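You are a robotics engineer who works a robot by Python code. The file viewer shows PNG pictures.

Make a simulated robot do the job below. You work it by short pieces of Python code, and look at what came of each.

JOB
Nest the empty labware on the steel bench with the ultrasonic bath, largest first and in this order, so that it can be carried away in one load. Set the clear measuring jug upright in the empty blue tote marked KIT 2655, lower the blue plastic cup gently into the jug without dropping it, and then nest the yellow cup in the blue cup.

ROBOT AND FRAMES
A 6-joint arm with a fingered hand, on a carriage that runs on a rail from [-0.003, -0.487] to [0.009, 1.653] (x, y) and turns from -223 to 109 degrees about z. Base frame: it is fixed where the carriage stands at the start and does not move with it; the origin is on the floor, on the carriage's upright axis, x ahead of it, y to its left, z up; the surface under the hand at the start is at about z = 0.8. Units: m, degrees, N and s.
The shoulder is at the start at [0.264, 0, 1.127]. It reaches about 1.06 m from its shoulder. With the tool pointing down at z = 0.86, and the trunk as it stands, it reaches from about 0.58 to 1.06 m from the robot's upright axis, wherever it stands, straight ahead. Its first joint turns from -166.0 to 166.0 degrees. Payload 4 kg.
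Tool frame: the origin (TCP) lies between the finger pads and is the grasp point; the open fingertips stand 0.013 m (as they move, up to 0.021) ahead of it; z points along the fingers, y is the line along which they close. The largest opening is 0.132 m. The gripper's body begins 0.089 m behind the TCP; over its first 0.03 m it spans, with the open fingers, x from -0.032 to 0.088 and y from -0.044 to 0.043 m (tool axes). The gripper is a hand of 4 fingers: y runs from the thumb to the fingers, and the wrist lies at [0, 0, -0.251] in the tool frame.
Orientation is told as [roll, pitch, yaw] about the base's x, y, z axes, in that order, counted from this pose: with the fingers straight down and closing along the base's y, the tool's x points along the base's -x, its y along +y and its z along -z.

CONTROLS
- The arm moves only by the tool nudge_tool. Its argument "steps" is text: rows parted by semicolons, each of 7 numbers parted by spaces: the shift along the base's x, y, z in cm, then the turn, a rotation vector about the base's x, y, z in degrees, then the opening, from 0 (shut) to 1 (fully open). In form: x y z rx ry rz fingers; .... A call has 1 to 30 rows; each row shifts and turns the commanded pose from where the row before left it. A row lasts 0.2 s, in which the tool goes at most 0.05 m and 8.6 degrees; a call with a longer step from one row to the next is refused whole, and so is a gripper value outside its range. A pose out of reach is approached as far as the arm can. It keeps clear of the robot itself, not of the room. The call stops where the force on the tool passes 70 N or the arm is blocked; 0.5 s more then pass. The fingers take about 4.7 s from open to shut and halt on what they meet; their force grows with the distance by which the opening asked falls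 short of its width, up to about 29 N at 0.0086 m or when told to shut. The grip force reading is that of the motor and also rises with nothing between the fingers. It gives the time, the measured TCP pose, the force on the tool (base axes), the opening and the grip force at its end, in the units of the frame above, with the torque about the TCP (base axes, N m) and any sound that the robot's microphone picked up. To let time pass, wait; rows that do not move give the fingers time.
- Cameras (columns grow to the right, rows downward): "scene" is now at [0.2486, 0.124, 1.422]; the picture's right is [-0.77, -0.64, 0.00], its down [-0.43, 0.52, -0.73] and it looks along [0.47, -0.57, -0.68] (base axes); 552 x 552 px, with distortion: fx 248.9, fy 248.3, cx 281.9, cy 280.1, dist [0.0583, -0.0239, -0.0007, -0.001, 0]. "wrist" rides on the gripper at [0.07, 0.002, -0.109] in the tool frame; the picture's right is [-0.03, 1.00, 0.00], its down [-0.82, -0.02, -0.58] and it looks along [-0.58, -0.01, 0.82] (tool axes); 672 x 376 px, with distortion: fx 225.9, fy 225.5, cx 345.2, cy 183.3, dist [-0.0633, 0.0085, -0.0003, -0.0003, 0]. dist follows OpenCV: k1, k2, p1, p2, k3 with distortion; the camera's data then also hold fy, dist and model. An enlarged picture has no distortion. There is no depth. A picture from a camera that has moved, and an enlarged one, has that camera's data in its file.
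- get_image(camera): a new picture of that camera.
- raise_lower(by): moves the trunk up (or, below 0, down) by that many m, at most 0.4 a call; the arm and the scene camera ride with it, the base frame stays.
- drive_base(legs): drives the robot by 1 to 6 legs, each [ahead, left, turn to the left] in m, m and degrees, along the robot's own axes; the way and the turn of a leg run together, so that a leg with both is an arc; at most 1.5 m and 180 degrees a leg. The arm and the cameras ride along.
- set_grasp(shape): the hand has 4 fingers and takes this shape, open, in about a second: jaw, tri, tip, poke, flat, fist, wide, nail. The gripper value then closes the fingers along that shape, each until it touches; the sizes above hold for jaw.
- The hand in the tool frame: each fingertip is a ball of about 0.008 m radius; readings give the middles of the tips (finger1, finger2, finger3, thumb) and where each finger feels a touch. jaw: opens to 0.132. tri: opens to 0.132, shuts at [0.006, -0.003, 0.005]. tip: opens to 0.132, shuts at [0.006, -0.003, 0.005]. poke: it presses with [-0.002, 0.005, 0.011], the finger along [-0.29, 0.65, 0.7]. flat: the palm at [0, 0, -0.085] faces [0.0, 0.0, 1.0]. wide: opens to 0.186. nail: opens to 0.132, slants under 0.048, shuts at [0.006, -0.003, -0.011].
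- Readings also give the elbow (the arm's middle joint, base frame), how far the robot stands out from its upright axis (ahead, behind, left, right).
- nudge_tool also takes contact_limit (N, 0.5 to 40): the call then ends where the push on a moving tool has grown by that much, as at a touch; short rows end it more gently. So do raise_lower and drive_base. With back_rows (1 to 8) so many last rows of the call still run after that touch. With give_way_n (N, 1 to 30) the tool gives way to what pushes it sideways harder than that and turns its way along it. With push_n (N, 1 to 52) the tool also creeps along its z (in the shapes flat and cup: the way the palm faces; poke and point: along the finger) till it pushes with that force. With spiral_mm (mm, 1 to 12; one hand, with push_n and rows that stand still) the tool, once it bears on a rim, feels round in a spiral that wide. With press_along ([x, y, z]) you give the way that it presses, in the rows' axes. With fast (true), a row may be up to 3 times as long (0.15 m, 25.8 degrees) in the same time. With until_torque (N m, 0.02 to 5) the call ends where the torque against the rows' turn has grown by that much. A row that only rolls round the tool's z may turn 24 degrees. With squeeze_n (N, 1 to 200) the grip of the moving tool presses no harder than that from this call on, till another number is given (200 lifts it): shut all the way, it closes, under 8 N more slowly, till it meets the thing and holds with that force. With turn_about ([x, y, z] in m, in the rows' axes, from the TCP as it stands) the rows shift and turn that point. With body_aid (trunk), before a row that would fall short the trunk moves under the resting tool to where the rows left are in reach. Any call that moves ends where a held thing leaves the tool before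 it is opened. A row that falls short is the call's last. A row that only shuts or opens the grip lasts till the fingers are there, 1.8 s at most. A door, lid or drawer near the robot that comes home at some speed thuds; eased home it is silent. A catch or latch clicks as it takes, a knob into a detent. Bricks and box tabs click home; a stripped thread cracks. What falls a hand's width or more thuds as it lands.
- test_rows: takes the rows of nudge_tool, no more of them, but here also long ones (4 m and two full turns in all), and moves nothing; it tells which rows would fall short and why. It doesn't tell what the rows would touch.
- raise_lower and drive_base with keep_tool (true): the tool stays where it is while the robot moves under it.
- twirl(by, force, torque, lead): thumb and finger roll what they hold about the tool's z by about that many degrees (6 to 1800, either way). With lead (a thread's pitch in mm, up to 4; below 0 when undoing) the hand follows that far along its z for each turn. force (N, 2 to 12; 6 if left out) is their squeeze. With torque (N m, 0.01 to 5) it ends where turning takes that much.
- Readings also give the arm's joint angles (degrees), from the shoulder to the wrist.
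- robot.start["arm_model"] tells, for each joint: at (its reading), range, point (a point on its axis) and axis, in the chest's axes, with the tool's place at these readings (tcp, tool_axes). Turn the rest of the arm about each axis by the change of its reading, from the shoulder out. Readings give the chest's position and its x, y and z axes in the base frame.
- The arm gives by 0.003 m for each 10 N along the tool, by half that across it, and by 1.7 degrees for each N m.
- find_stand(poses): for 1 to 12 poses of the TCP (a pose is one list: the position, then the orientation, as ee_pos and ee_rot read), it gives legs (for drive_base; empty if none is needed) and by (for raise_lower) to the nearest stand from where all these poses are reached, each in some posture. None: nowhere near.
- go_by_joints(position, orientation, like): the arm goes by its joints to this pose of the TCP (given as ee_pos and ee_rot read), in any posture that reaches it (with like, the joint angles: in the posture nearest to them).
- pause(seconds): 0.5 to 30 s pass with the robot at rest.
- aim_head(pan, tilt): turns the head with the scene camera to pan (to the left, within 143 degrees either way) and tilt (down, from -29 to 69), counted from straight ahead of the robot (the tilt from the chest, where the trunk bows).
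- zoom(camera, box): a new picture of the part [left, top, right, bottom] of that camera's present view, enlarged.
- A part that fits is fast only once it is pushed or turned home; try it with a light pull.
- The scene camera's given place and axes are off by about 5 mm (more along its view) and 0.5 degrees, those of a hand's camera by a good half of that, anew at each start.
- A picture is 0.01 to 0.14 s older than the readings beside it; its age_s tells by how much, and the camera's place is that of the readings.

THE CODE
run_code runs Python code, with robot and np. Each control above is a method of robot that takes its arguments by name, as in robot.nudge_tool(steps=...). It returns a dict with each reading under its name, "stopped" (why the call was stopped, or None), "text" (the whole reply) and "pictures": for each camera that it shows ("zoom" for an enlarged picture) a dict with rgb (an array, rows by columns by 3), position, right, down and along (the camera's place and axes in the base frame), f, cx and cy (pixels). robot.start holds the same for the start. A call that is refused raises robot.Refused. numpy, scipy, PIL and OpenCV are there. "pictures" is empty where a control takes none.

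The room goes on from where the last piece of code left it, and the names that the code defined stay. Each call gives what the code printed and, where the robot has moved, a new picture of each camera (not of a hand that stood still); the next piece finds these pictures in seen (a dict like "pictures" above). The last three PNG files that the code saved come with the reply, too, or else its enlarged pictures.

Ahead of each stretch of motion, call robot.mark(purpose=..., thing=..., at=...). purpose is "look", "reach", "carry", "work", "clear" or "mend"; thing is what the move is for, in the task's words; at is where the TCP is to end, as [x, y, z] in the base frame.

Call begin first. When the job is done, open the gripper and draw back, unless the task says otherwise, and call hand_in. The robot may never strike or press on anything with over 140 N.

Request:
begin()

```text
The code runs in /workdir/runs/start0.
clock: 0.0
ee_pos: [0.4492, -0.395, 1.181]
ee_rot: [0.0, 0.0, 0.0]
wrist_force: [-0.4, 0.2, 0.1]
torque: [-0.03, 0.01, 0.02]
grip_width: 0.132
finger_force: 0.1
shape: jaw
fingertips: [[0.0174, 0.0741, 0.0048], [-0.018, 0.0739, 0.0048], [-0.0182, -0.0741, 0.0053], [0.0182, -0.074, 0.0043]]
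joint angles: [64.8, 4.9, 0.0, 108.6, 0.0, 66.5, -154.8]
elbow: [0.2971, -0.0682, 1.5447]
trunk travel left (down, up): [-0.443, 0.185]
robot x, y, heading: [-0.0016, -0.0041, -0.3]
stands out: [0.504, 0.3, 1.883, 0.718]
chest position: [0.2635, -0.0011, 1.1264]
chest axes: [[1.0, 0.0, 0.0], [0.0, 1.0, 0.0], [0.0, 0.0, 1.0]]
head pan, tilt: [-50.5, 42.9]
at 0 s; pictures: scene, wrist
```

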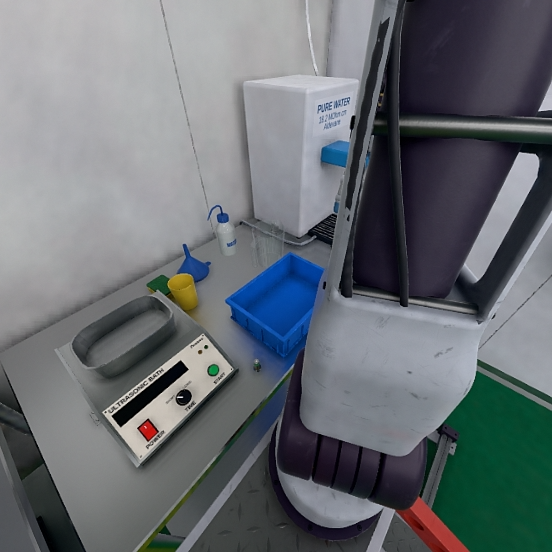

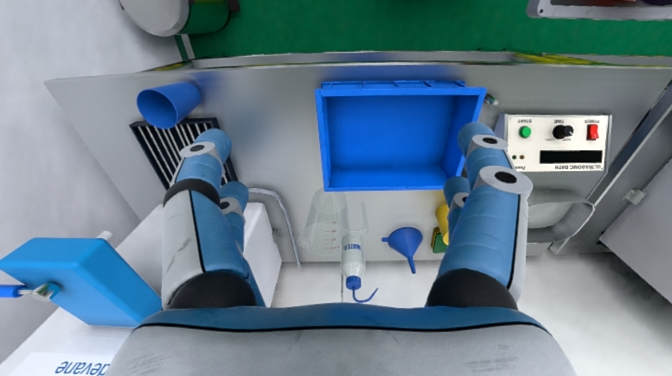

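```python
import pprint
for k,v in robot.start.items():
    if k=='pictures':
        for c,p in v.items():
            print(c,{a:(b if a!='rgb' else b.shape) for a,b in p.items()})
    else: print(k,v)
from PIL import Image
S0=robot.start['pictures']
Image.fromarray(S0['scene']['rgb']).resize((1104,1104),Image.LANCZOS).save('s.png')
Image.fromarray(S0['wrist']['rgb']).resize((1344,752),Image.LANCZOS).save('w.png')
```

```text
stopped None
text clock: 0.0
ee_pos: [0.4492, -0.395, 1.181]
ee_rot: [0.0, 0.0, 0.0]
wrist_force: [-0.4, 0.2, 0.1]
torque: [-0.03, 0.01, 0.02]
grip_width: 0.132
finger_force: 0.1
shape: jaw
fingertips: [[0.0174, 0.0741, 0.0048], [-0.018, 0.0739, 0.0048], [-0.0182, -0.0741, 0.0053], [0.0182, -0.074, 0.0043]]
joint angles: [64.8, 4.9, 0.0, 108.6, 0.0, 66.5, -154.8]
elbow: [0.2971, -0.0682, 1.5447]
trunk travel left (down, up): [-0.443, 0.185]
robot x, y, heading: [-0.0016, -0.0041, -0.3]
stands out: [0.504, 0.3, 1.883, 0.718]
chest position: [0.2635, -0.0011, 1.1264]
chest axes: [[1.0, 0.0, 0.0], [0.0, 1.0, 0.0], [0.0, 0.0, 1.0]]
head pan, tilt: [-50.5, 42.9]
clock 0.0
ee_pos [0.4492, -0.395, 1.181]
ee_rot [0.0, 0.0, 0.0]
wrist_force [-0.4, 0.2, 0.1]
torque [-0.03, 0.01, 0.02]
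grip_width 0.132
finger_force 0.1
shape jaw
fingertips [[0.0174, 0.0741, 0.0048], [-0.018, 0.0739, 0.0048], [-0.0182, -0.0741, 0.0053], [0.0182, -0.074, 0.0043]]
joint angles [64.8, 4.9, 0.0, 108.6, 0.0, 66.5, -154.8]
elbow [0.2971, -0.0682, 1.5447]
trunk travel left (down, up) [-0.443, 0.185]
robot x, y, heading [-0.0016, -0.0041, -0.3]
stands out [0.504, 0.3, 1.883, 0.718]
chest position [0.2635, -0.0011, 1.1264]
chest axes [[1.0, 0.0, 0.0], [0.0, 1.0, 0.0], [0.0, 0.0, 1.0]]
head pan, tilt [-50.5, 42.9]
scene {'position': array([0.2486, 0.124 , 1.422 ]), 'right': array([-0.7715, -0.6362,  0.    ]), 'down': array([-0.4329,  0.5249, -0.7328]), 'along': array([ 0.4662, -0.5654, -0.6804]), 'f': 248.9, 'cx': 281.9, 'cy': 280.1, 'fy': 248.3, 'dist': array([ 0.0583, -0.0239, -0.0007, -0.001 ,  0.    ]), 'model': 'radial', 'age_s': 0.052, 'rgb': (552, 552, 3)}
wrist {'position': array([ 0.3795, -0.3932,  1.29  ]), 'right': array([0.027 , 0.9997, 0.0013]), 'down': array([ 0.8153, -0.0228,  0.5787]), 'along': array([ 0.5785, -0.0146, -0.8155]), 'f': 225.9, 'cx': 345.2, 'cy': 183.3, 'fy': 225.5, 'dist': array([-0.0633,  0.0085, -0.0003, -0.0003,  0.    ]), 'model': 'radial', 'age_s': 0.042, 'rgb': (376, 672, 3)}
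arm_model {'at': [64.84, 4.87, 0.0, 108.63, 0.0, 66.49, -154.84], 'range': [[-164.0, 164.0], [-84.0, 118.0], [0.0, 0.0], [2.0, 147.0], [-164.0, 164.0], [-115.0, 115.0], [-172.0, 172.0]], 'point': [[0.0, 0.0, -0.1625], [0.0, 0.0, 0.0], [0.0046, -0.0098, 0.1267], [0.0323, -0.0687, 0.4191], [0.086, -0.1831, 0.4078], [0.1856, -0.3953, 0.3058], [0.1856, -0.3953, 0.2358]], 'axis': [[0.0, 0.0, -1.0], [0.9052, 0.4251, 0.0], [0.0, 0.0, 0.0], [0.9052, 0.4251, 0.0], [0.3898, -0.83, -0.3989], [0.9051, 0.4251, -0.0001], [0.0, -0.0001, -1.0]], 'slides': [False, False, False, False, False, False, False], 'tcp': [0.1856, -0.3953, 0.0545], 'tool_axes': [[-1.0, 0.0, 0.0], [0.0, 1.0, -0.0001], [0.0, -0.0001, -1.0]]}
at 0 s; pictures: s.png, w.png
```

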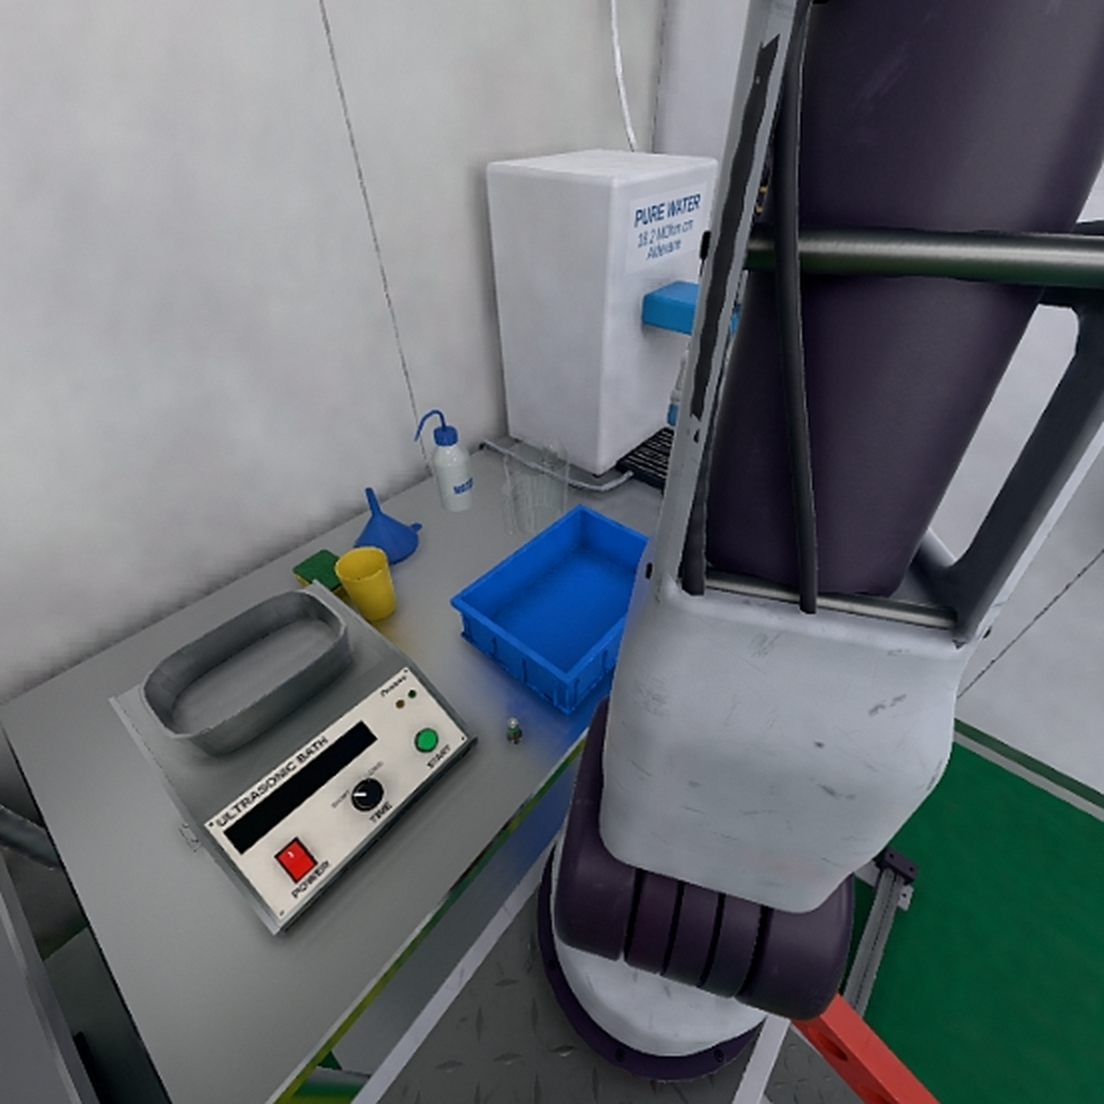

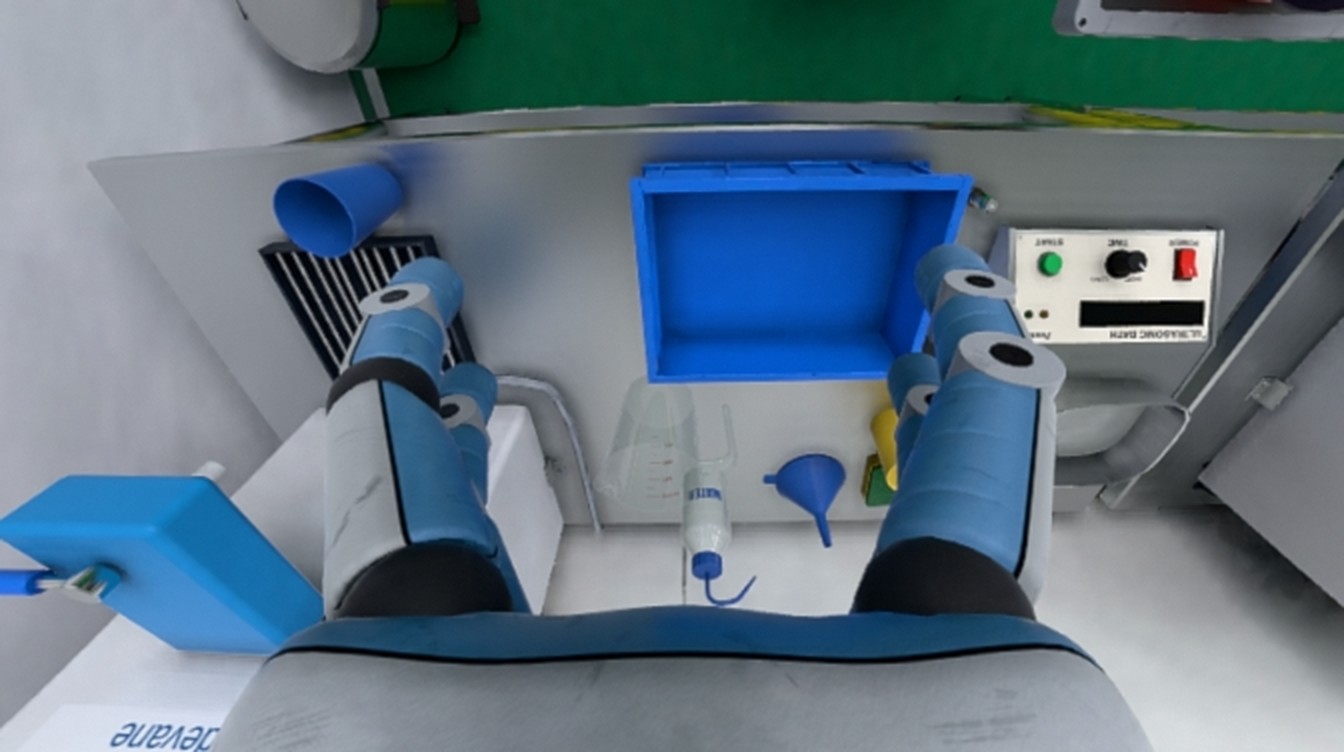

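```python
import cv2
def ray(p,u,v):
    if p.get('dist') is not None and np.any(np.array(p.get('dist'))!=0):
        K=np.array([[p['f'],0,p['cx']],[0,p.get('fy',p['f']),p['cy']],[0,0,1]])
        x,y=cv2.undistortPointsIter(np.array([[[u,v]]],float),K,np.array(p['dist'],float),None,None,(3,100,1e-9))[0,0]
    else:
        x=(u-p['cx'])/p['f'];y=(v-p['cy'])/p.get('fy',p['f'])
    d=np.array(p['along'])+x*np.array(p['right'])+y*np.array(p['down'])
    return np.array(p['position']),d/np.linalg.norm(d)
def onz(p,u,v,z):
    o,d=ray(p,u,v);return o+d*(z-o[2])/d[2]
def proj(p,P):
    P=np.atleast_2d(P)-np.array(p['position'])
    c=np.stack([P@np.array(p['right']),P@np.array(p['down']),P@np.array(p['along'])],1)
    K=np.array([[p['f'],0,p['cx']],[0,p.get('fy',p['f']),p['cy']],[0,0,1]])
    d=np.array(p['dist'],float) if p.get('dist') is not None else np.zeros(5)
    return cv2.projectPoints(c,np.zeros(3),np.zeros(3),K,d)[0][:,0]
def tri(*obs):
    A=np.zeros((3,3));b=np.zeros(3);R=[]
    for p,u,v in obs:
        o,d=ray(p,u,v);M=np.eye(3)-np.outer(d,d);A+=M;b+=M@o;R.append((o,M))
    X=np.linalg.solve(A,b)
    return X,[round(float(np.linalg.norm(M@(X-o))),4) for o,M in R]
def Z(cam,box,name=None):
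    r=robot.zoom(camera=cam,box=box);p=r['pictures']['zoom']
    if name: Image.fromarray(p['rgb']).save(name)
    return p
zs1=Z('scene',[225,200,315,290],'a.png')
zw1=Z('wrist',[285,175,385,275],'b.png')
print({a:(b if a!='rgb' else b.shape) for a,b in zs1.items()})
print({a:(b if a!='rgb' else b.shape) for a,b in zw1.items()})
```

```text
{'position': array([0.2486, 0.124 , 1.422 ]), 'right': array([-0.7715, -0.6362,  0.    ]), 'down': array([-0.4329,  0.5249, -0.7328]), 'along': array([ 0.4662, -0.5654, -0.6804]), 'f': 1530.9, 'cx': 348.8, 'cy': 490.5, 'age_s': 0.052, 'rgb': (552, 552, 3)}
{'position': array([ 0.3795, -0.3932,  1.29  ]), 'right': array([0.027 , 0.9997, 0.0013]), 'down': array([ 0.8153, -0.0228,  0.5787]), 'along': array([ 0.5785, -0.0146, -0.8155]), 'f': 839.0, 'cx': 374.5, 'cy': 30.9, 'age_s': 0.042, 'rgb': (378, 672, 3)}
at 0 s; pictures: a.png, b.png
```

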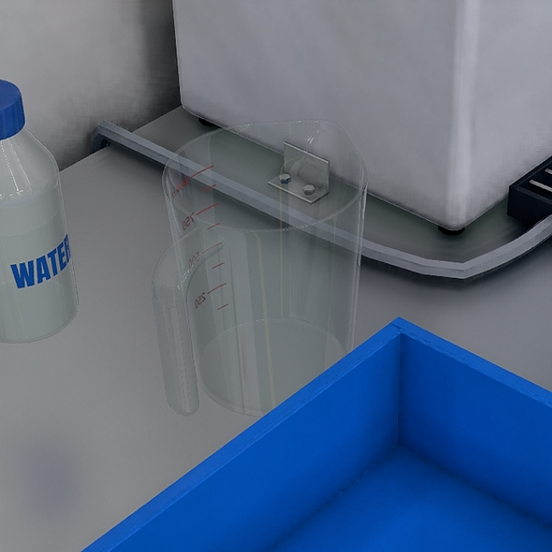

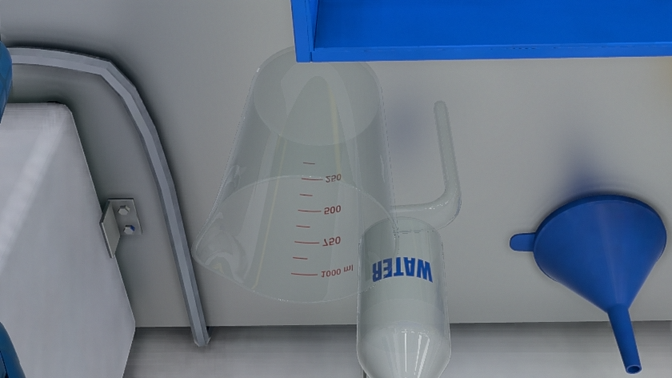

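```python
zw2=Z('wrist',[120,65,230,140],'a.png')
zs2=Z('scene',[140,235,230,325],'b.png')
zw3=Z('wrist',[300,70,510,200],'c.png')
```

```text
at 0 s; pictures: a.png, b.png, c.png
```

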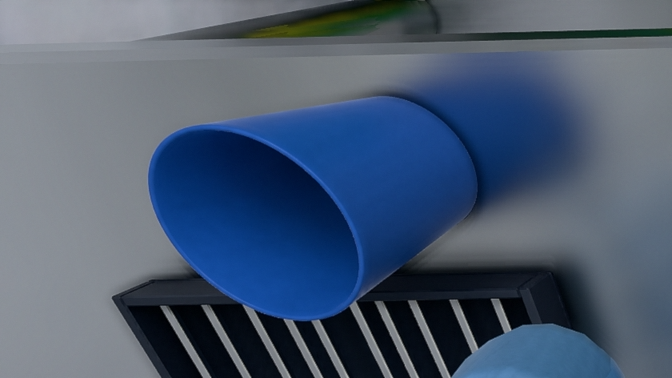

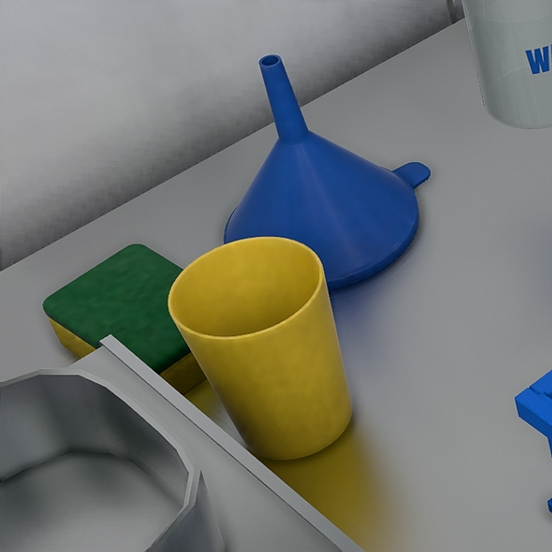

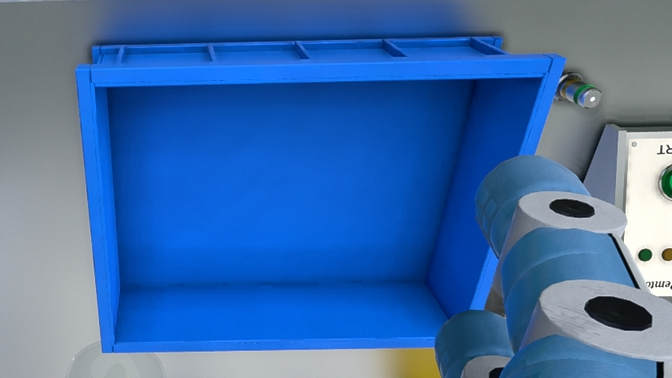

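```python
zs3=Z('scene',[215,240,345,370],'a.png')
zw4=Z('wrist',[275,183,400,263],'b.png')
zw5=Z('wrist',[380,180,500,270],'c.png')
```

```text
at 0 s; pictures: a.png, b.png, c.png
```

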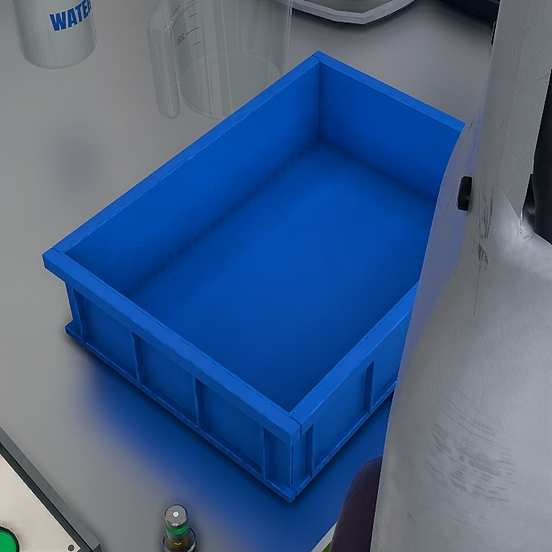

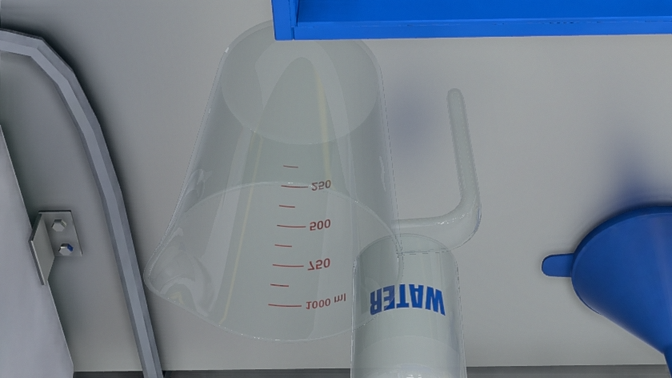

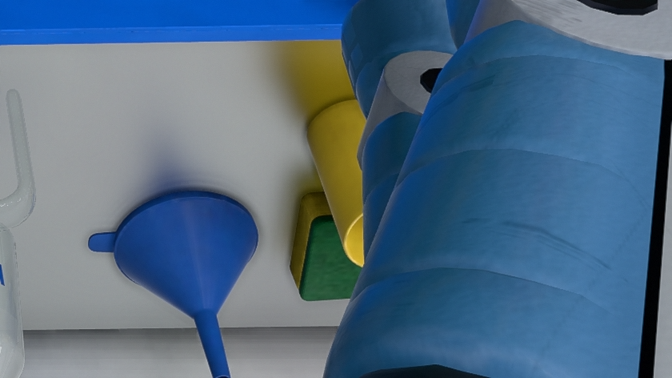

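```python
np.set_printoptions(precision=4,suppress=True)
print('tote far -y top',tri((zs3,318,51),(zw3,102,352)))
print('tote near +y top',tri((zs3,293,431),(zw3,565,56)))
print('tote near +y bottom',tri((zs3,291,503),(zw3,502,37)))
print('bolt1',tri((zs1,285,179),(zw4,66,251)))
print('bolt2',tri((zs1,309,189),(zw4,58,226)))
print('funnel tip',tri((zs2,270,61),(zw1,633,369)))
print('funnel tab',tri((zs2,428,168),(zw1,511,242)))
print('handle tip',tri((zs1,186,413),(zw4,455,90)))
print('spout',tri((zs1,333,122),(zw4,145,279)))
print('small thing top',tri((zs3,176,515),(zw3,593,99)))
print('tote floor far -y',tri((zs3,319,140),(zw3,121,289)))
print('1000 mark end',tri((zs1,213,166),(zw4,269,305)))
print('750 mark end',tri((zs1,217,204),(zw4,273,265)))
print('250 mark end',tri((zs1,227,285),(zw4,281,186)))
```

```text
tote far -y top (array([ 0.6824, -0.4474,  0.8929]), [0.0002, 0.0002])
tote near +y top (array([ 0.4689, -0.1508,  0.8874]), [0.0007, 0.0007])
tote near +y bottom (array([ 0.4717, -0.1509,  0.8045]), [0.0023, 0.0023])
bolt1 (array([ 0.9162, -0.6119,  0.8156]), [0.0012, 0.0012])
bolt2 (array([ 0.893 , -0.6127,  0.8153]), [0.0016, 0.0016])
funnel tip (array([ 0.9585, -0.2138,  0.9239]), [0.0017, 0.0017])
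funnel tab (array([ 0.9515, -0.29  ,  0.8046]), [0.0005, 0.0005])
handle tip (array([ 0.7694, -0.356 ,  0.8322]), [0.0014, 0.0014])
spout (array([ 0.7873, -0.5156,  0.9499]), [0.002, 0.002])
small thing top (array([ 0.5097, -0.088 ,  0.8324]), [0.0016, 0.0016])
tote floor far -y (array([ 0.672 , -0.4359,  0.8099]), [0.0021, 0.0021])
1000 mark end (array([ 0.8384, -0.4608,  0.9257]), [0.0015, 0.0015])
750 mark end (array([ 0.8368, -0.4605,  0.8994]), [0.0014, 0.0014])
250 mark end (array([ 0.8326, -0.4598,  0.8412]), [0.0003, 0.0003])
at 0 s; pictures: none, as the robot has not moved
```

```python
from scipy.optimize import least_squares
def circ(c,r,n=120):
    t=np.linspace(0,2*np.pi,n);return np.stack([c[0]+r*np.cos(t),c[1]+r*np.sin(t),np.full(n,c[2])],1)
def fitc(obs,x0,z=None):
    def res(x):
        zz=x[2] if z is None else z
        out=[]
        for p,pts in obs:
            for u,v in pts:
                P=onz(p,u,v,zz);out.append(np.hypot(P[0]-x[0],P[1]-x[1])-x[3])
        if z is not None: out.append(x[2]-z)
        return np.array(out)
    s=least_squares(res,x0);return s.x,np.abs(s.fun).max()
def overlay(p,curves,name,sc=2):
    im=np.array(Image.fromarray(p['rgb']).resize((p['rgb'].shape[1]*sc,p['rgb'].shape[0]*sc),Image.LANCZOS))
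    for C in curves:
        uv=(proj(p,C)+.5)*sc-.5
        for u,v in uv:
            if abs(u)<1e4 and abs(v)<1e4: cv2.circle(im,(int(round(u)),int(round(v))),1,(255,0,0),-1)
    Image.fromarray(im).save(name)
jr_s=[(163,178),(170,200),(200,221),(240,229),(280,229),(320,221),(350,204),(366,180),(178,152),(215,131)]
jr_w=[(230,187),(280,181),(330,190),(375,214),(397,245),(190,207),(250,336),(300,341),(345,331)]
print('jug rim',fitc([(zs1,jr_s),(zw4,jr_w)],[.78,-.44,.95,.055]))
jb_s=[(200,365),(207,392),(235,411),(260,416),(225,332),(270,319),(320,328)]
jb_w=[(221,75),(232,112),(265,138),(300,144),(345,135),(375,105),(380,75),(232,42),(260,24)]
print('jug base',fitc([(zs1,jb_s),(zw4,jb_w)],[.78,-.44,.80,.05]))
yr=[(168,303),(180,325),(215,338),(260,332),(300,310),(323,275),(305,246),(265,237),(220,246),(185,270)]
yb=[(262,458),(290,460),(325,447),(347,428),(353,410)]
print('yellow base',fitc([(zs2,yb),(zw5,[(307,130),(318,111),(335,102),(355,99)])],[.8,-.1,.80,.03]))
print('yellow rim',fitc([(zs2,yr),(zw5,[(343,243),(350,259),(362,267),(350,225),(362,213)])],[.8,-.1,.90,.035]))
br=[(149,180),(160,145),(200,125),(250,135),(300,163),(340,205),(362,255),(355,298),(310,320),(260,311),(200,275),(165,230)]
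bb=[(385,96),(415,102),(445,122),(468,150),(478,185),(470,212)]
print('blue base',fitc([(zw2,bb)],[.5,-.7,.80,.03],z=.803))
for z in (.89,.90,.91,.92,.93):print('blue rim',fitc([(zw2,br)],[.5,-.7,.90,.04],z=z))
```

```text
jug rim (array([ 0.7822, -0.448 ,  0.9475,  0.0586]), np.float64(0.0038952239993339105))
jug base (array([ 0.7805, -0.4466,  0.8083,  0.0492]), np.float64(0.0022687961714676352))
yellow base (array([ 0.8199, -0.1186,  0.7321,  0.0675]), np.float64(0.01606289969658406))
yellow rim (array([ 0.8408, -0.11  ,  0.8979,  0.0367]), np.float64(0.0017224190420470215))
blue base (array([ 0.4851, -0.7305,  0.803 ,  0.0281]), np.float64(0.00017139470127427656))
blue rim (array([ 0.4884, -0.7403,  0.89  ,  0.0369]), np.float64(0.0005481009960985536))
blue rim (array([ 0.4857, -0.7317,  0.9   ,  0.036 ]), np.float64(0.0005343984659045842))
blue rim (array([ 0.483 , -0.723 ,  0.91  ,  0.0351]), np.float64(0.0005206960070194139))
blue rim (array([ 0.4803, -0.7143,  0.92  ,  0.0341]), np.float64(0.0005069933805659788))
blue rim (array([ 0.4775, -0.7056,  0.93  ,  0.0332]), np.float64(0.0004932908428015581))
at 0 s; pictures: none, as the robot has not moved
```

```python
zs4=Z('scene',[270,120,400,250],'a.png')
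zw6=Z('wrist',[0,200,230,345],'b.png')
zw7=Z('wrist',[100,100,580,376],'c.png')
```

```text
at 0 s; pictures: a.png, b.png, c.png
```

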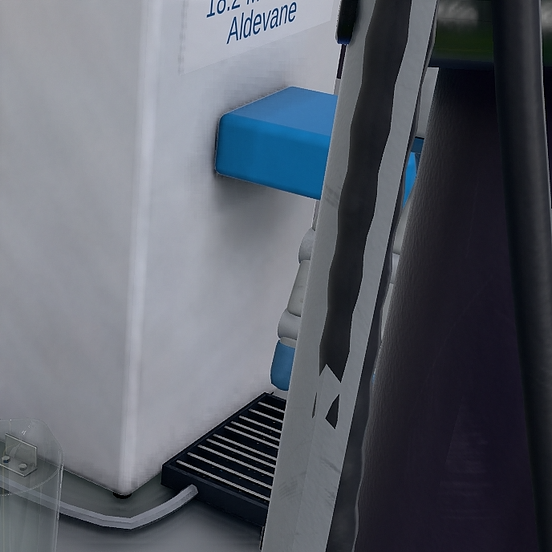

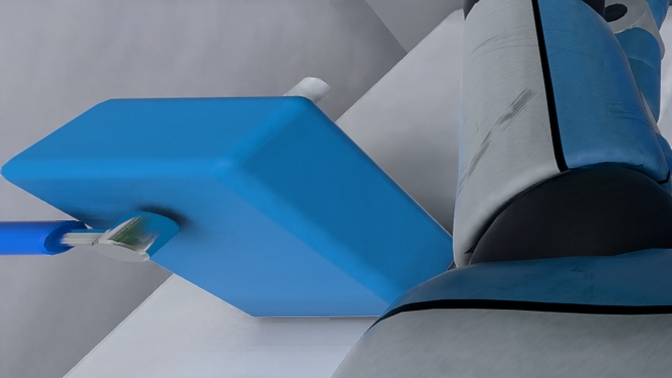

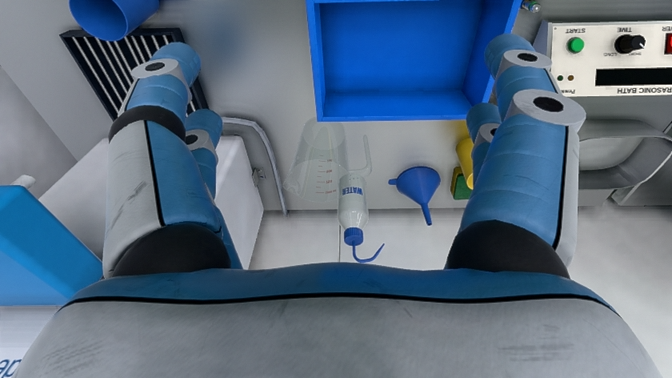

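```python
W0=S0['wrist'];C0=S0['scene']
a,_=tri((zs4,292,86),(zw6,252,317));print('box back top -y',a,_)
zt=a[2]
print('box back top +y',onz(zs4,220,116,zt))
print('box front top',onz(zw6,222,165,zt),onz(zw6,2,172,zt))
def onx(p,u,v,x):
    o,d=ray(p,u,v);return o+d*(x-o[0])/d[0]
def ony(p,u,v,y):
    o,d=ray(p,u,v);return o+d*(y-o[1])/d[1]
xf=onz(zw6,222,165,zt)[0]
print('box front bottom',onx(zw6,305,97,xf),onx(zw6,110,99,xf))
lv=onz(zw6,155,228,zt);print('lever base',lv, ony(zw6,55,238,lv[1]), ony(zw6,0,238,lv[1]),ony(W0,0,291,lv[1]))
print('dispenser corner bottom',onz(zs4,127,493,.81))
c=onz(zs4,127,493,.81)
print('dispenser top',onx(C0,307,90,c[0]))
print('tray',onz(zw2,113,297,.82),onz(zw2,550,270,.82))
print('bottle cap',tri((C0,222.5,216),(W0,353.5,284)))
print('bottle tip',tri((C0,208,220),(W0,378,288)))
print('bottle top',tri((C0,217,205),(W0,360,302)))
print('tote corners',[onz(zw3,u,v,.89) for u,v in [(76,66),(565,56),(102,352)]],onz(zs3,42,254,.89))
print('bench edge',onz(W0,300,66,.803),onz(W0,45,82,.803),onz(W0,400,262,.803))
print('bath corner',onz(zs2,110,336,.90),onz(zs2,110,336,.88))
print('bath panel',tri((C0,203.5,333),(W0,510,172)),tri((C0,214,370),(W0,525,132)))
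for P in ([[.782,-.448,.93,0,0,90],[.58,-.30,.935,0,0,90]],[[.782,-.448,.93,0,0,-90],[.58,-.30,.935,0,0,-90]],[[.485,-.73,.885,0,0,0],[.58,-.30,.89,0,0,0]],[[.84,-.11,.885,0,0,0],[.58,-.30,.9,0,0,0]]):
    print(robot.find_stand(poses=P)['text'])
```

```text
box back top -y [ 0.7526 -0.8243  1.156 ] [0.0051, 0.0051]
box back top +y [ 0.7629 -0.7239  1.156 ]
box front top [ 0.5777 -0.6983  1.156 ] [ 0.5801 -0.8017  1.156 ]
box front bottom [ 0.5777 -0.697   1.1178] [ 0.5777 -0.7997  1.1167]
lever base [ 0.6302 -0.7751  1.156 ] [ 0.6031 -0.7751  1.1743] [ 0.5889 -0.7751  1.1813] [ 0.5915 -0.7751  1.18  ]
dispenser corner bottom [ 0.7849 -0.6504  0.81  ]
dispenser top [ 0.7849 -0.6432  1.3212]
tray [ 0.5371 -0.8868  0.82  ] [ 0.53   -0.6756  0.82  ]
bottle cap (array([ 0.9525, -0.3861,  0.9605]), [0.0042, 0.0042])
bottle tip (array([ 0.9515, -0.3214,  0.9729]), [0.0033, 0.0033])
bottle top (array([ 0.9524, -0.3711,  1.0097]), [0.0037, 0.0037])
tote corners [array([ 0.4666, -0.4459,  0.89  ]), array([ 0.469 , -0.1521,  0.89  ]), array([ 0.6843, -0.4478,  0.89  ])] [ 0.6871 -0.1494  0.89  ]
bench edge [ 0.4405 -0.4827  0.803 ] [ 0.4372 -1.0458  0.803 ] [ 1.0757 -0.2155  0.803 ]
bath corner [ 0.859  -0.0468  0.9   ] [ 0.8824 -0.0533  0.88  ]
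bath panel (array([ 0.644 , -0.0399,  0.8871]), [0.001, 0.001]) (array([ 0.5715, -0.0034,  0.8381]), [0.0013, 0.0013])
legs: [[-0.0004, -0.0686, 0.0]]
by: 0.0
legs: [[-0.0004, -0.0686, 0.0]]
by: 0.0
legs: [[-0.0009, -0.15, 0.0]]
by: 0.0
legs: []
by: 0.0
at 0 s; pictures: scene, wrist
```

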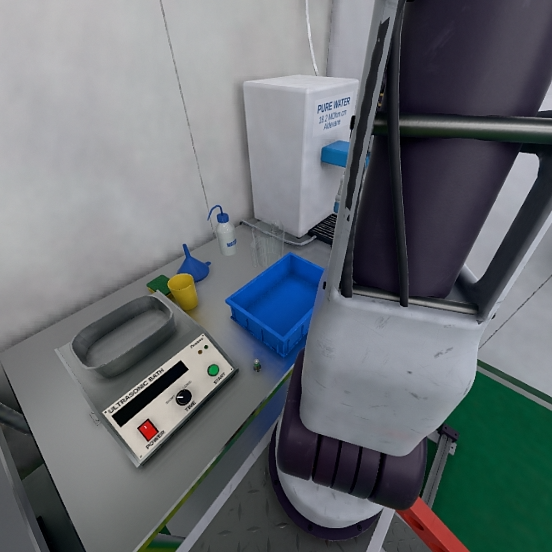

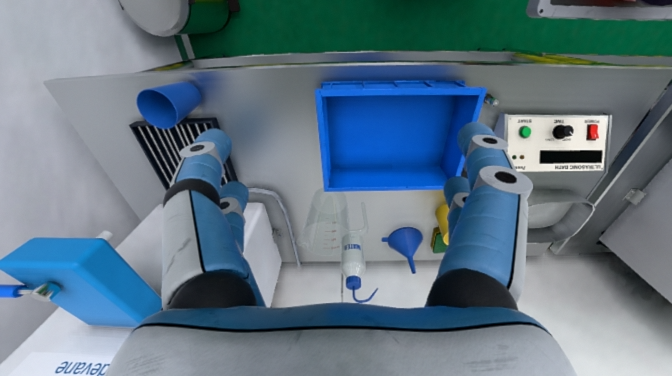

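```python
robot.mark(purpose="reach",thing="clear measuring jug",at=[0.782,-0.448,0.925])
r=robot.drive_base(legs=[[0,-0.2,0]])
print(r['text'])
r=robot.aim_head(pan=-28,tilt=45)
print(r['text'])
```

```text
clock: 1.8
ee_pos: [0.4498, -0.5977, 1.1819]
ee_rot: [0.0, 0.0, 0.0]
wrist_force: [0.1, 0.2, 0.3]
torque: [-0.01, -0.02, -0.02]
grip_width: 0.132
finger_force: 0.1
shape: jaw
fingertips: [[0.0174, 0.0741, 0.0048], [-0.018, 0.0739, 0.0048], [-0.0182, -0.0741, 0.0053], [0.0182, -0.074, 0.0043]]
joint angles: [64.8, 4.9, 0.0, 108.6, 0.0, 66.5, -154.8]
elbow: [0.2945, -0.2703, 1.5465]
trunk travel left (down, up): [-0.443, 0.185]
robot x, y, heading: [-0.001, -0.2055, -0.0]
stands out: [0.504, 0.3, 2.086, 0.515]
chest position: [0.2625, -0.2024, 1.1277]
chest axes: [[1.0, 0.0, 0.0], [0.0, 1.0, 0.0], [0.0, 0.0, 1.0]]
head pan, tilt: [-50.5, 42.9]
clock: 3.0
ee_pos: [0.4487, -0.5987, 1.1824]
ee_rot: [0.0, 0.0, 0.0]
wrist_force: [-1.1, 0.6, 0.4]
torque: [0.02, 0.04, 0.03]
grip_width: 0.132
finger_force: 0.1
shape: jaw
fingertips: [[0.0174, 0.0741, 0.0048], [-0.018, 0.0739, 0.0048], [-0.0182, -0.0741, 0.0053], [0.0182, -0.074, 0.0043]]
joint angles: [64.8, 4.9, 0.0, 108.6, 0.0, 66.5, -154.8]
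elbow: [0.2937, -0.2736, 1.5489]
trunk travel left (down, up): [-0.443, 0.185]
robot x, y, heading: [-0.0019, -0.2038, 0.2]
stands out: [0.504, 0.3, 2.087, 0.515]
chest position: [0.2631, -0.2039, 1.1282]
chest axes: [[1.0, 0.0, 0.0], [0.0, 1.0, 0.0], [0.0, 0.0, 1.0]]
head pan, tilt: [-28.0, 45.0]
at 3 s; pictures: scene, wrist
```

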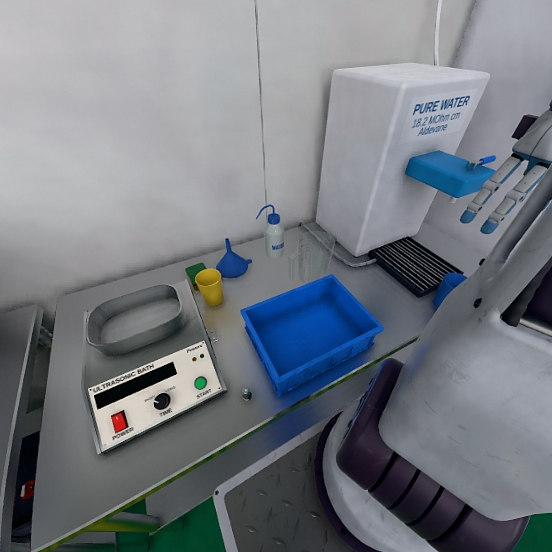

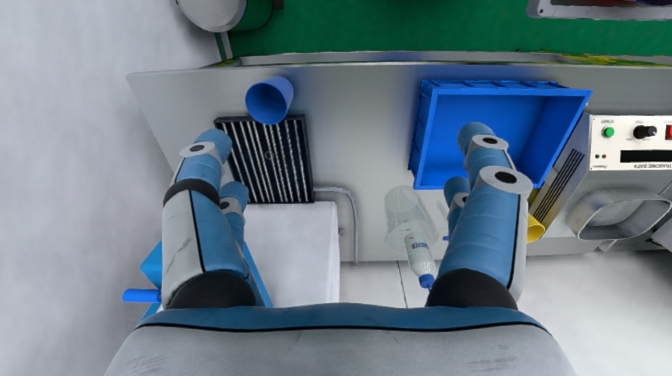

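```python
C1=seen['scene'];W1=seen['wrist']
zs5=Z('scene',[235,265,390,420],'a.png')
zs6=Z('scene',[440,125,552,237],'b.png')
zw8=Z('wrist',[215,68,325,130],'c.png')
```

```text
at 3 s; pictures: a.png, b.png, c.png
```

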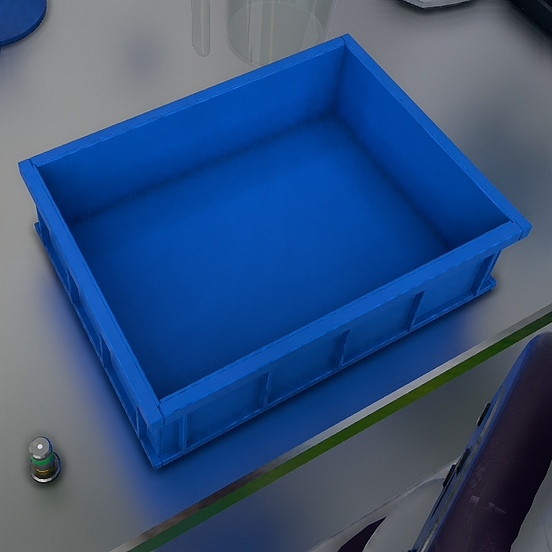

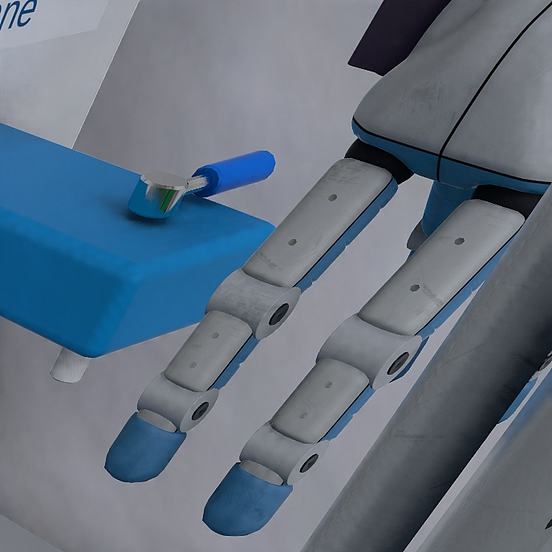

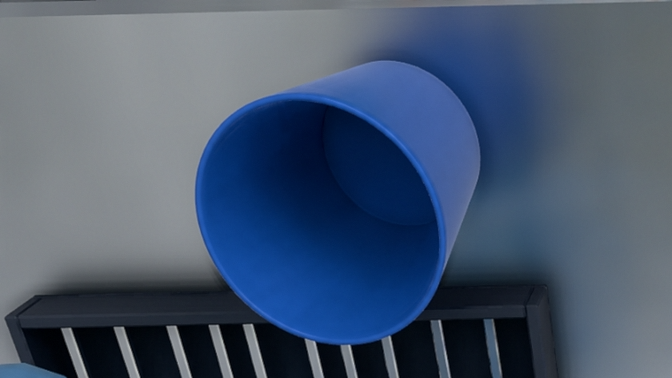

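```python
zs7=Z('scene',[265,205,355,295],'a.png')
zs8=Z('scene',[165,240,255,330],'b.png')
zw9=Z('wrist',[380,70,600,200],'c.png')
```

```text
at 3 s; pictures: a.png, b.png, c.png
```

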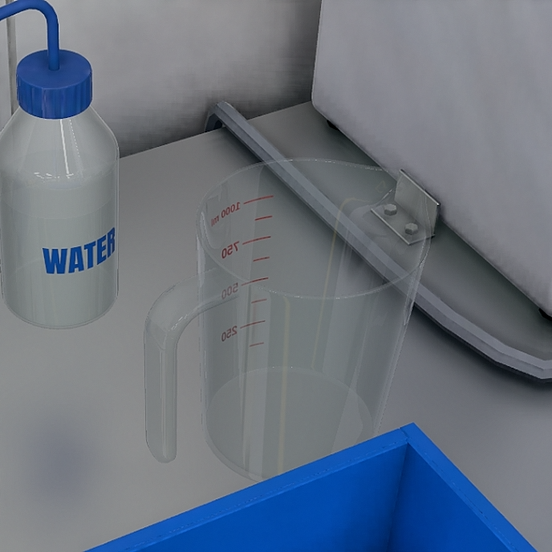

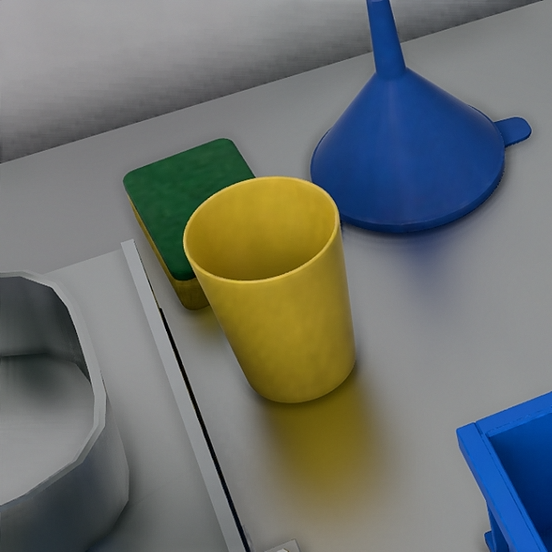

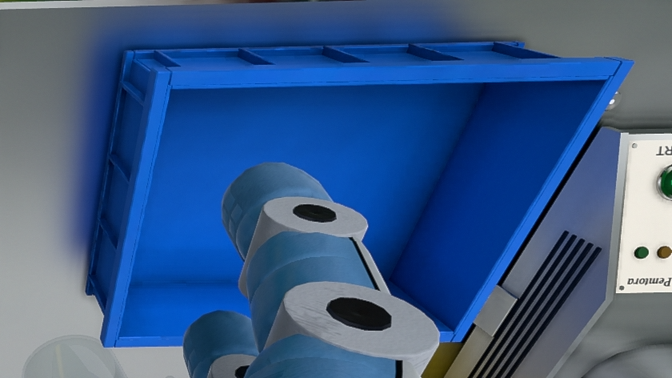

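```python
from scipy.spatial.transform import Rotation as Rot
R0=np.diag([-1.,1,-1])
def Rtool(rot): return Rot.from_euler('xyz',rot,degrees=True).as_matrix()@R0
jr_7=[(197,228),(204,255),(235,281),(280,295),(320,298),(365,293),(405,276),(425,250),(210,195),(250,169),(300,159),(340,162)]
print('jug rim',fitc([(zs1,jr_s),(zw4,jr_w),(zs7,jr_7)],[.78,-.44,.95,.055]))
print('jug rim scene only',fitc([(zs1,jr_s),(zs7,jr_7)],[.78,-.44,.95,.055]))
br8=[(195,195),(205,147),(240,109),(295,93),(350,106),(400,140),(435,190),(447,240),(435,292),(395,334),(345,345),(290,333),(240,297),(205,243)]
print('blue rim',fitc([(zw2,br),(zw8,br8)],[.5,-.7,.90,.04]))
bb8=[(385,60),(420,68),(450,90),(472,122),(480,160)]
print('blue base',fitc([(zw2,bb),(zw8,bb8)],[.485,-.73,.803,.028]))
yr8=[(183,240),(195,268),(240,283),(285,276),(322,252),(340,220),(325,190),(280,176),(235,184),(200,206)]
print('yellow rim',fitc([(zs2,yr),(zs8,yr8),(zw5,[(343,243),(350,259),(362,267)])],[.8,-.1,.90,.035]))
yb8=[(255,390),(285,403),(320,398),(345,381),(356,360)]
print('yellow base',fitc([(zs2,yb),(zs8,yb8),(zw5,[(307,130),(318,111),(335,102),(355,99)])],[.84,-.11,.803,.028]))
tcp=np.array(r['ee_pos']);Rt=Rtool(r['ee_rot'])
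def totool(P): return Rt.T@(P-tcp)
print('mid joint',[ (totool(x[0]),x[1]) for x in [tri((zs6,398,364),(zw9,359,314))]])
print('dist joint',[ (totool(x[0]),x[1]) for x in [tri((zs6,310,463),(zw9,314,213))]])
for xs in (.028,.030,.032):
    print(xs,[totool(onx(zw9,u,v,tcp[0]-xs)) for u,v in [(359,314),(283,300),(440,335),(314,213),(263,206),(367,222)]])
print('tote',[onz(zs5,u,v,.889) for u,v in [(19,163),(347,34),(531,227),(148,424)]])
```

```text
jug rim (array([ 0.7826, -0.4481,  0.9475,  0.059 ]), np.float64(0.004726489651078587))
jug rim scene only (array([ 0.7799, -0.4446,  0.9512,  0.059 ]), np.float64(0.002725368499797612))
blue rim (array([ 0.4869, -0.7379,  0.8928,  0.0369]), np.float64(0.001094462066151075))
blue base (array([ 0.4873, -0.739 ,  0.7921,  0.0295]), np.float64(0.0009292365739487912))
yellow rim (array([ 0.8395, -0.1092,  0.8994,  0.0369]), np.float64(0.0014375964269934538))
yellow base (array([ 0.8407, -0.1101,  0.7975,  0.0285]), np.float64(0.001227031287008934))
mid joint [(array([ 0.0305,  0.0527, -0.0475]), [0.0008, 0.0008])]
dist joint [(array([ 0.0294,  0.0649, -0.0156]), [0.0013, 0.0013])]
0.028 [array([ 0.028 ,  0.0551, -0.0453]), array([ 0.028 ,  0.0474, -0.0418]), array([ 0.028 ,  0.0618, -0.05  ]), array([ 0.028 ,  0.0653, -0.0158]), array([ 0.028 ,  0.0584, -0.0126]), array([ 0.028 ,  0.0717, -0.0195])]
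0.03 [array([ 0.03  ,  0.0526, -0.0482]), array([ 0.03  ,  0.0453, -0.0449]), array([ 0.03  ,  0.0589, -0.0527]), array([ 0.03  ,  0.0623, -0.02  ]), array([ 0.03  ,  0.0558, -0.017 ]), array([ 0.03  ,  0.0684, -0.0236])]
0.032 [array([ 0.032 ,  0.05  , -0.0511]), array([ 0.032 ,  0.0431, -0.0479]), array([ 0.032 ,  0.0561, -0.0554]), array([ 0.032 ,  0.0593, -0.0243]), array([ 0.032 ,  0.0531, -0.0214]), array([ 0.032 ,  0.0651, -0.0277])]
tote [array([ 0.6863, -0.1497,  0.889 ]), array([ 0.685 , -0.4497,  0.889 ]), array([ 0.4636, -0.4469,  0.889 ]), array([ 0.4668, -0.1458,  0.889 ])]
at 3 s; pictures: none, as the robot has not moved
```

```python
from scipy.interpolate import PchipInterpolator
from scipy.spatial.transform import Slerp
ST={'r':r,'g':1.0}
def path(pts,rot=None,g=None,vmax=0.04,wmax=7.0,blend=0.05,rspan=(0,1),gspan=(0,1),nmin=3):
    r=ST['r'];P=[np.array(r['ee_pos'],float)]+[np.array(p,float) for p in pts]
    D=[P[0]]
    for i in range(1,len(P)-1):
        a,b,c=P[i-1],P[i],P[i+1]
        la,lc=np.linalg.norm(a-b),np.linalg.norm(c-b)
        s=b+(a-b)*min(blend/la,.5);e=b+(c-b)*min(blend/lc,.5)
        for t in np.linspace(0,1,15):D.append((1-t)**2*s+2*t*(1-t)*b+t*t*e)
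    D.append(P[-1]);D=np.array(D)
    L=np.r_[0,np.cumsum(np.linalg.norm(np.diff(D,axis=0),axis=1)+1e-9)]
    Ra=Rot.from_euler('xyz',r['ee_rot'],degrees=True)
    rv=np.zeros(3) if rot is None else (Rot.from_euler('xyz',rot,degrees=True)*Ra.inv()).as_rotvec(degrees=True)
    g0=ST['g'];g1=g0 if g is None else g
    for n in range(nmin,31):
        w=np.minimum(1,np.minimum(np.arange(1,n+1),np.arange(n,0,-1))/3.);s=np.r_[0,np.cumsum(w)]/w.sum()
        X=np.stack([np.interp(s*L[-1],L,D[:,k]) for k in range(3)],1)
        fr=np.clip((s-rspan[0])/(rspan[1]-rspan[0]),0,1);fg=np.clip((s-gspan[0])/(gspan[1]-gspan[0]),0,1)
        if np.linalg.norm(np.diff(X,axis=0),axis=1).max()<=vmax and np.diff(fr).max()*np.linalg.norm(rv)<=wmax:break
    rows=[list((X[i+1]-X[i])*100)+list(rv*(fr[i+1]-fr[i]))+[g0+(g1-g0)*fg[i+1]] for i in range(n)]
    return rows
def txt(rows): return '; '.join(' '.join('%.4f'%v for v in row) for row in rows)
def go(rows,**k):
    r=robot.nudge_tool(steps=txt(rows),**k);ST['r']=r;ST['g']=rows[-1][-1]
    skip=('elbow','trunk','robot x','stands','chest','head')
    print('\n'.join(l for l in r['text'].split('\n') if not l.startswith(skip)));print('stopped',r['stopped'])
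    return r
rows=path([[.70,-.47,1.11],[.782,-.448,1.02]],rot=[0,0,-84],g=0.85,blend=.1)
t=robot.test_rows(steps=txt(rows));print(t['text'])
```

```text
every row is in reach
fingertips at the last pose, as now bent (base frame): [[0.854, -0.421, 1.015], [0.858, -0.457, 1.015], [0.71, -0.473, 1.015], [0.707, -0.437, 1.015]]
at 3 s; pictures: scene, wrist
```

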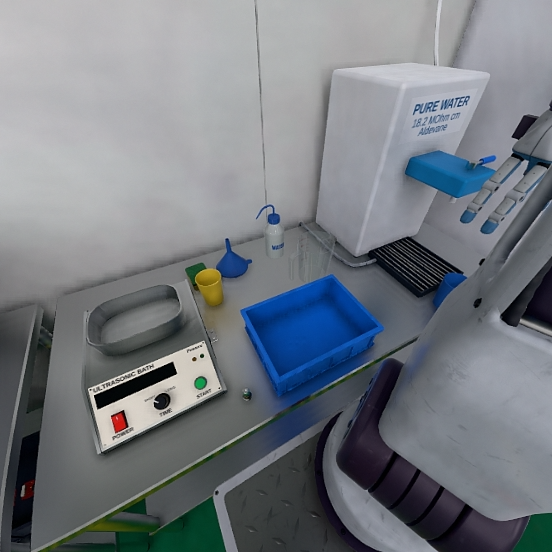

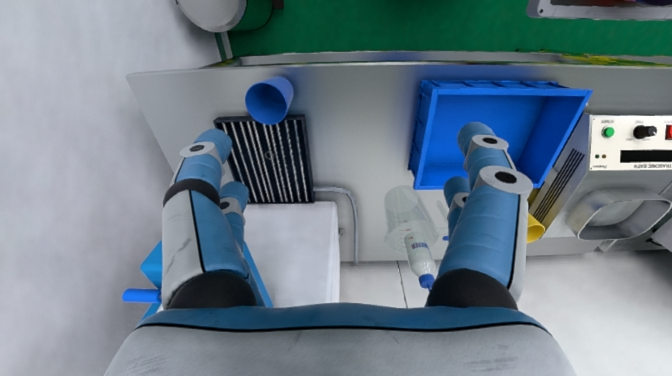

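```python
robot.mark(purpose="reach",thing="clear measuring jug",at=[0.782,-0.448,0.928])
r=robot.set_grasp(shape='wide');ST['r']=r;print(r['fingertips'],r['grip_width'])
r=go(path([[.70,-.47,1.11],[.782,-.448,1.01]],rot=[0,0,-84],g=0.85,blend=.1))
```

```text
[[0.018, 0.1022, -0.0118], [-0.0183, 0.1026, -0.0122], [-0.0176, -0.1019, -0.0122], [0.0183, -0.101, -0.0139]] 0.186
clock: 7.4
ee_pos: [0.7816, -0.4475, 1.0103]
ee_rot: [-0.1, 0.0, -83.9]
wrist_force: [0.0, 0.6, 0.7]
torque: [0.01, -0.01, 0.0]
grip_width: 0.1545
finger_force: 0.0
shape: wide
fingertips: [[0.018, 0.0874, -0.0028], [-0.0185, 0.0875, -0.0025], [-0.018, -0.0872, -0.0032], [0.018, -0.0887, -0.0026]]
joint angles: [25.2, 31.8, 0.0, 97.3, -0.1, 51.1, -31.1]
joints allow a turn about the tool's z of: [200.0, -140.0]
stopped None
at 7 s; pictures: scene, wrist
```

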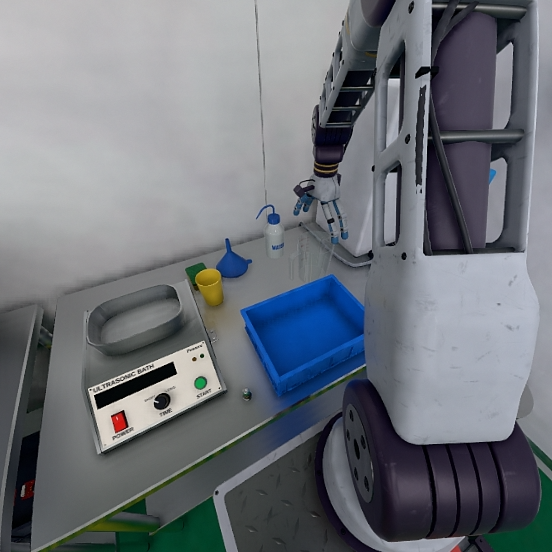

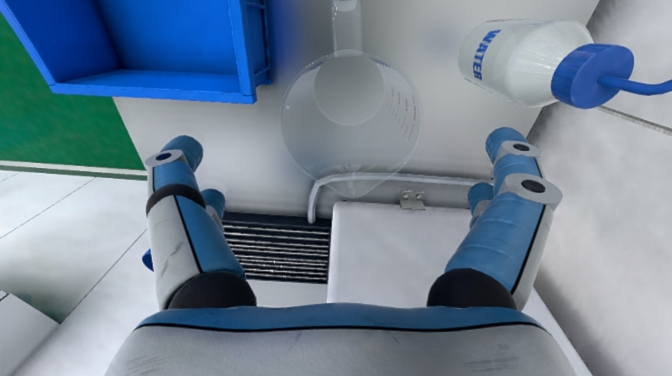

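```python
W2=seen['wrist']
zw10=Z('wrist',[270,40,435,205],'a.png')
zw11=Z('wrist',[200,0,320,110],'b.png')
zs9=Z('scene',[265,160,385,280],'c.png')
overlay(zw10,[circ([.7826,-.4481,.9475],.059,60),circ([.7805,-.4466,.806],.049,40)],'a.png')
```

```text
at 7 s; pictures: b.png, c.png, a.png
```

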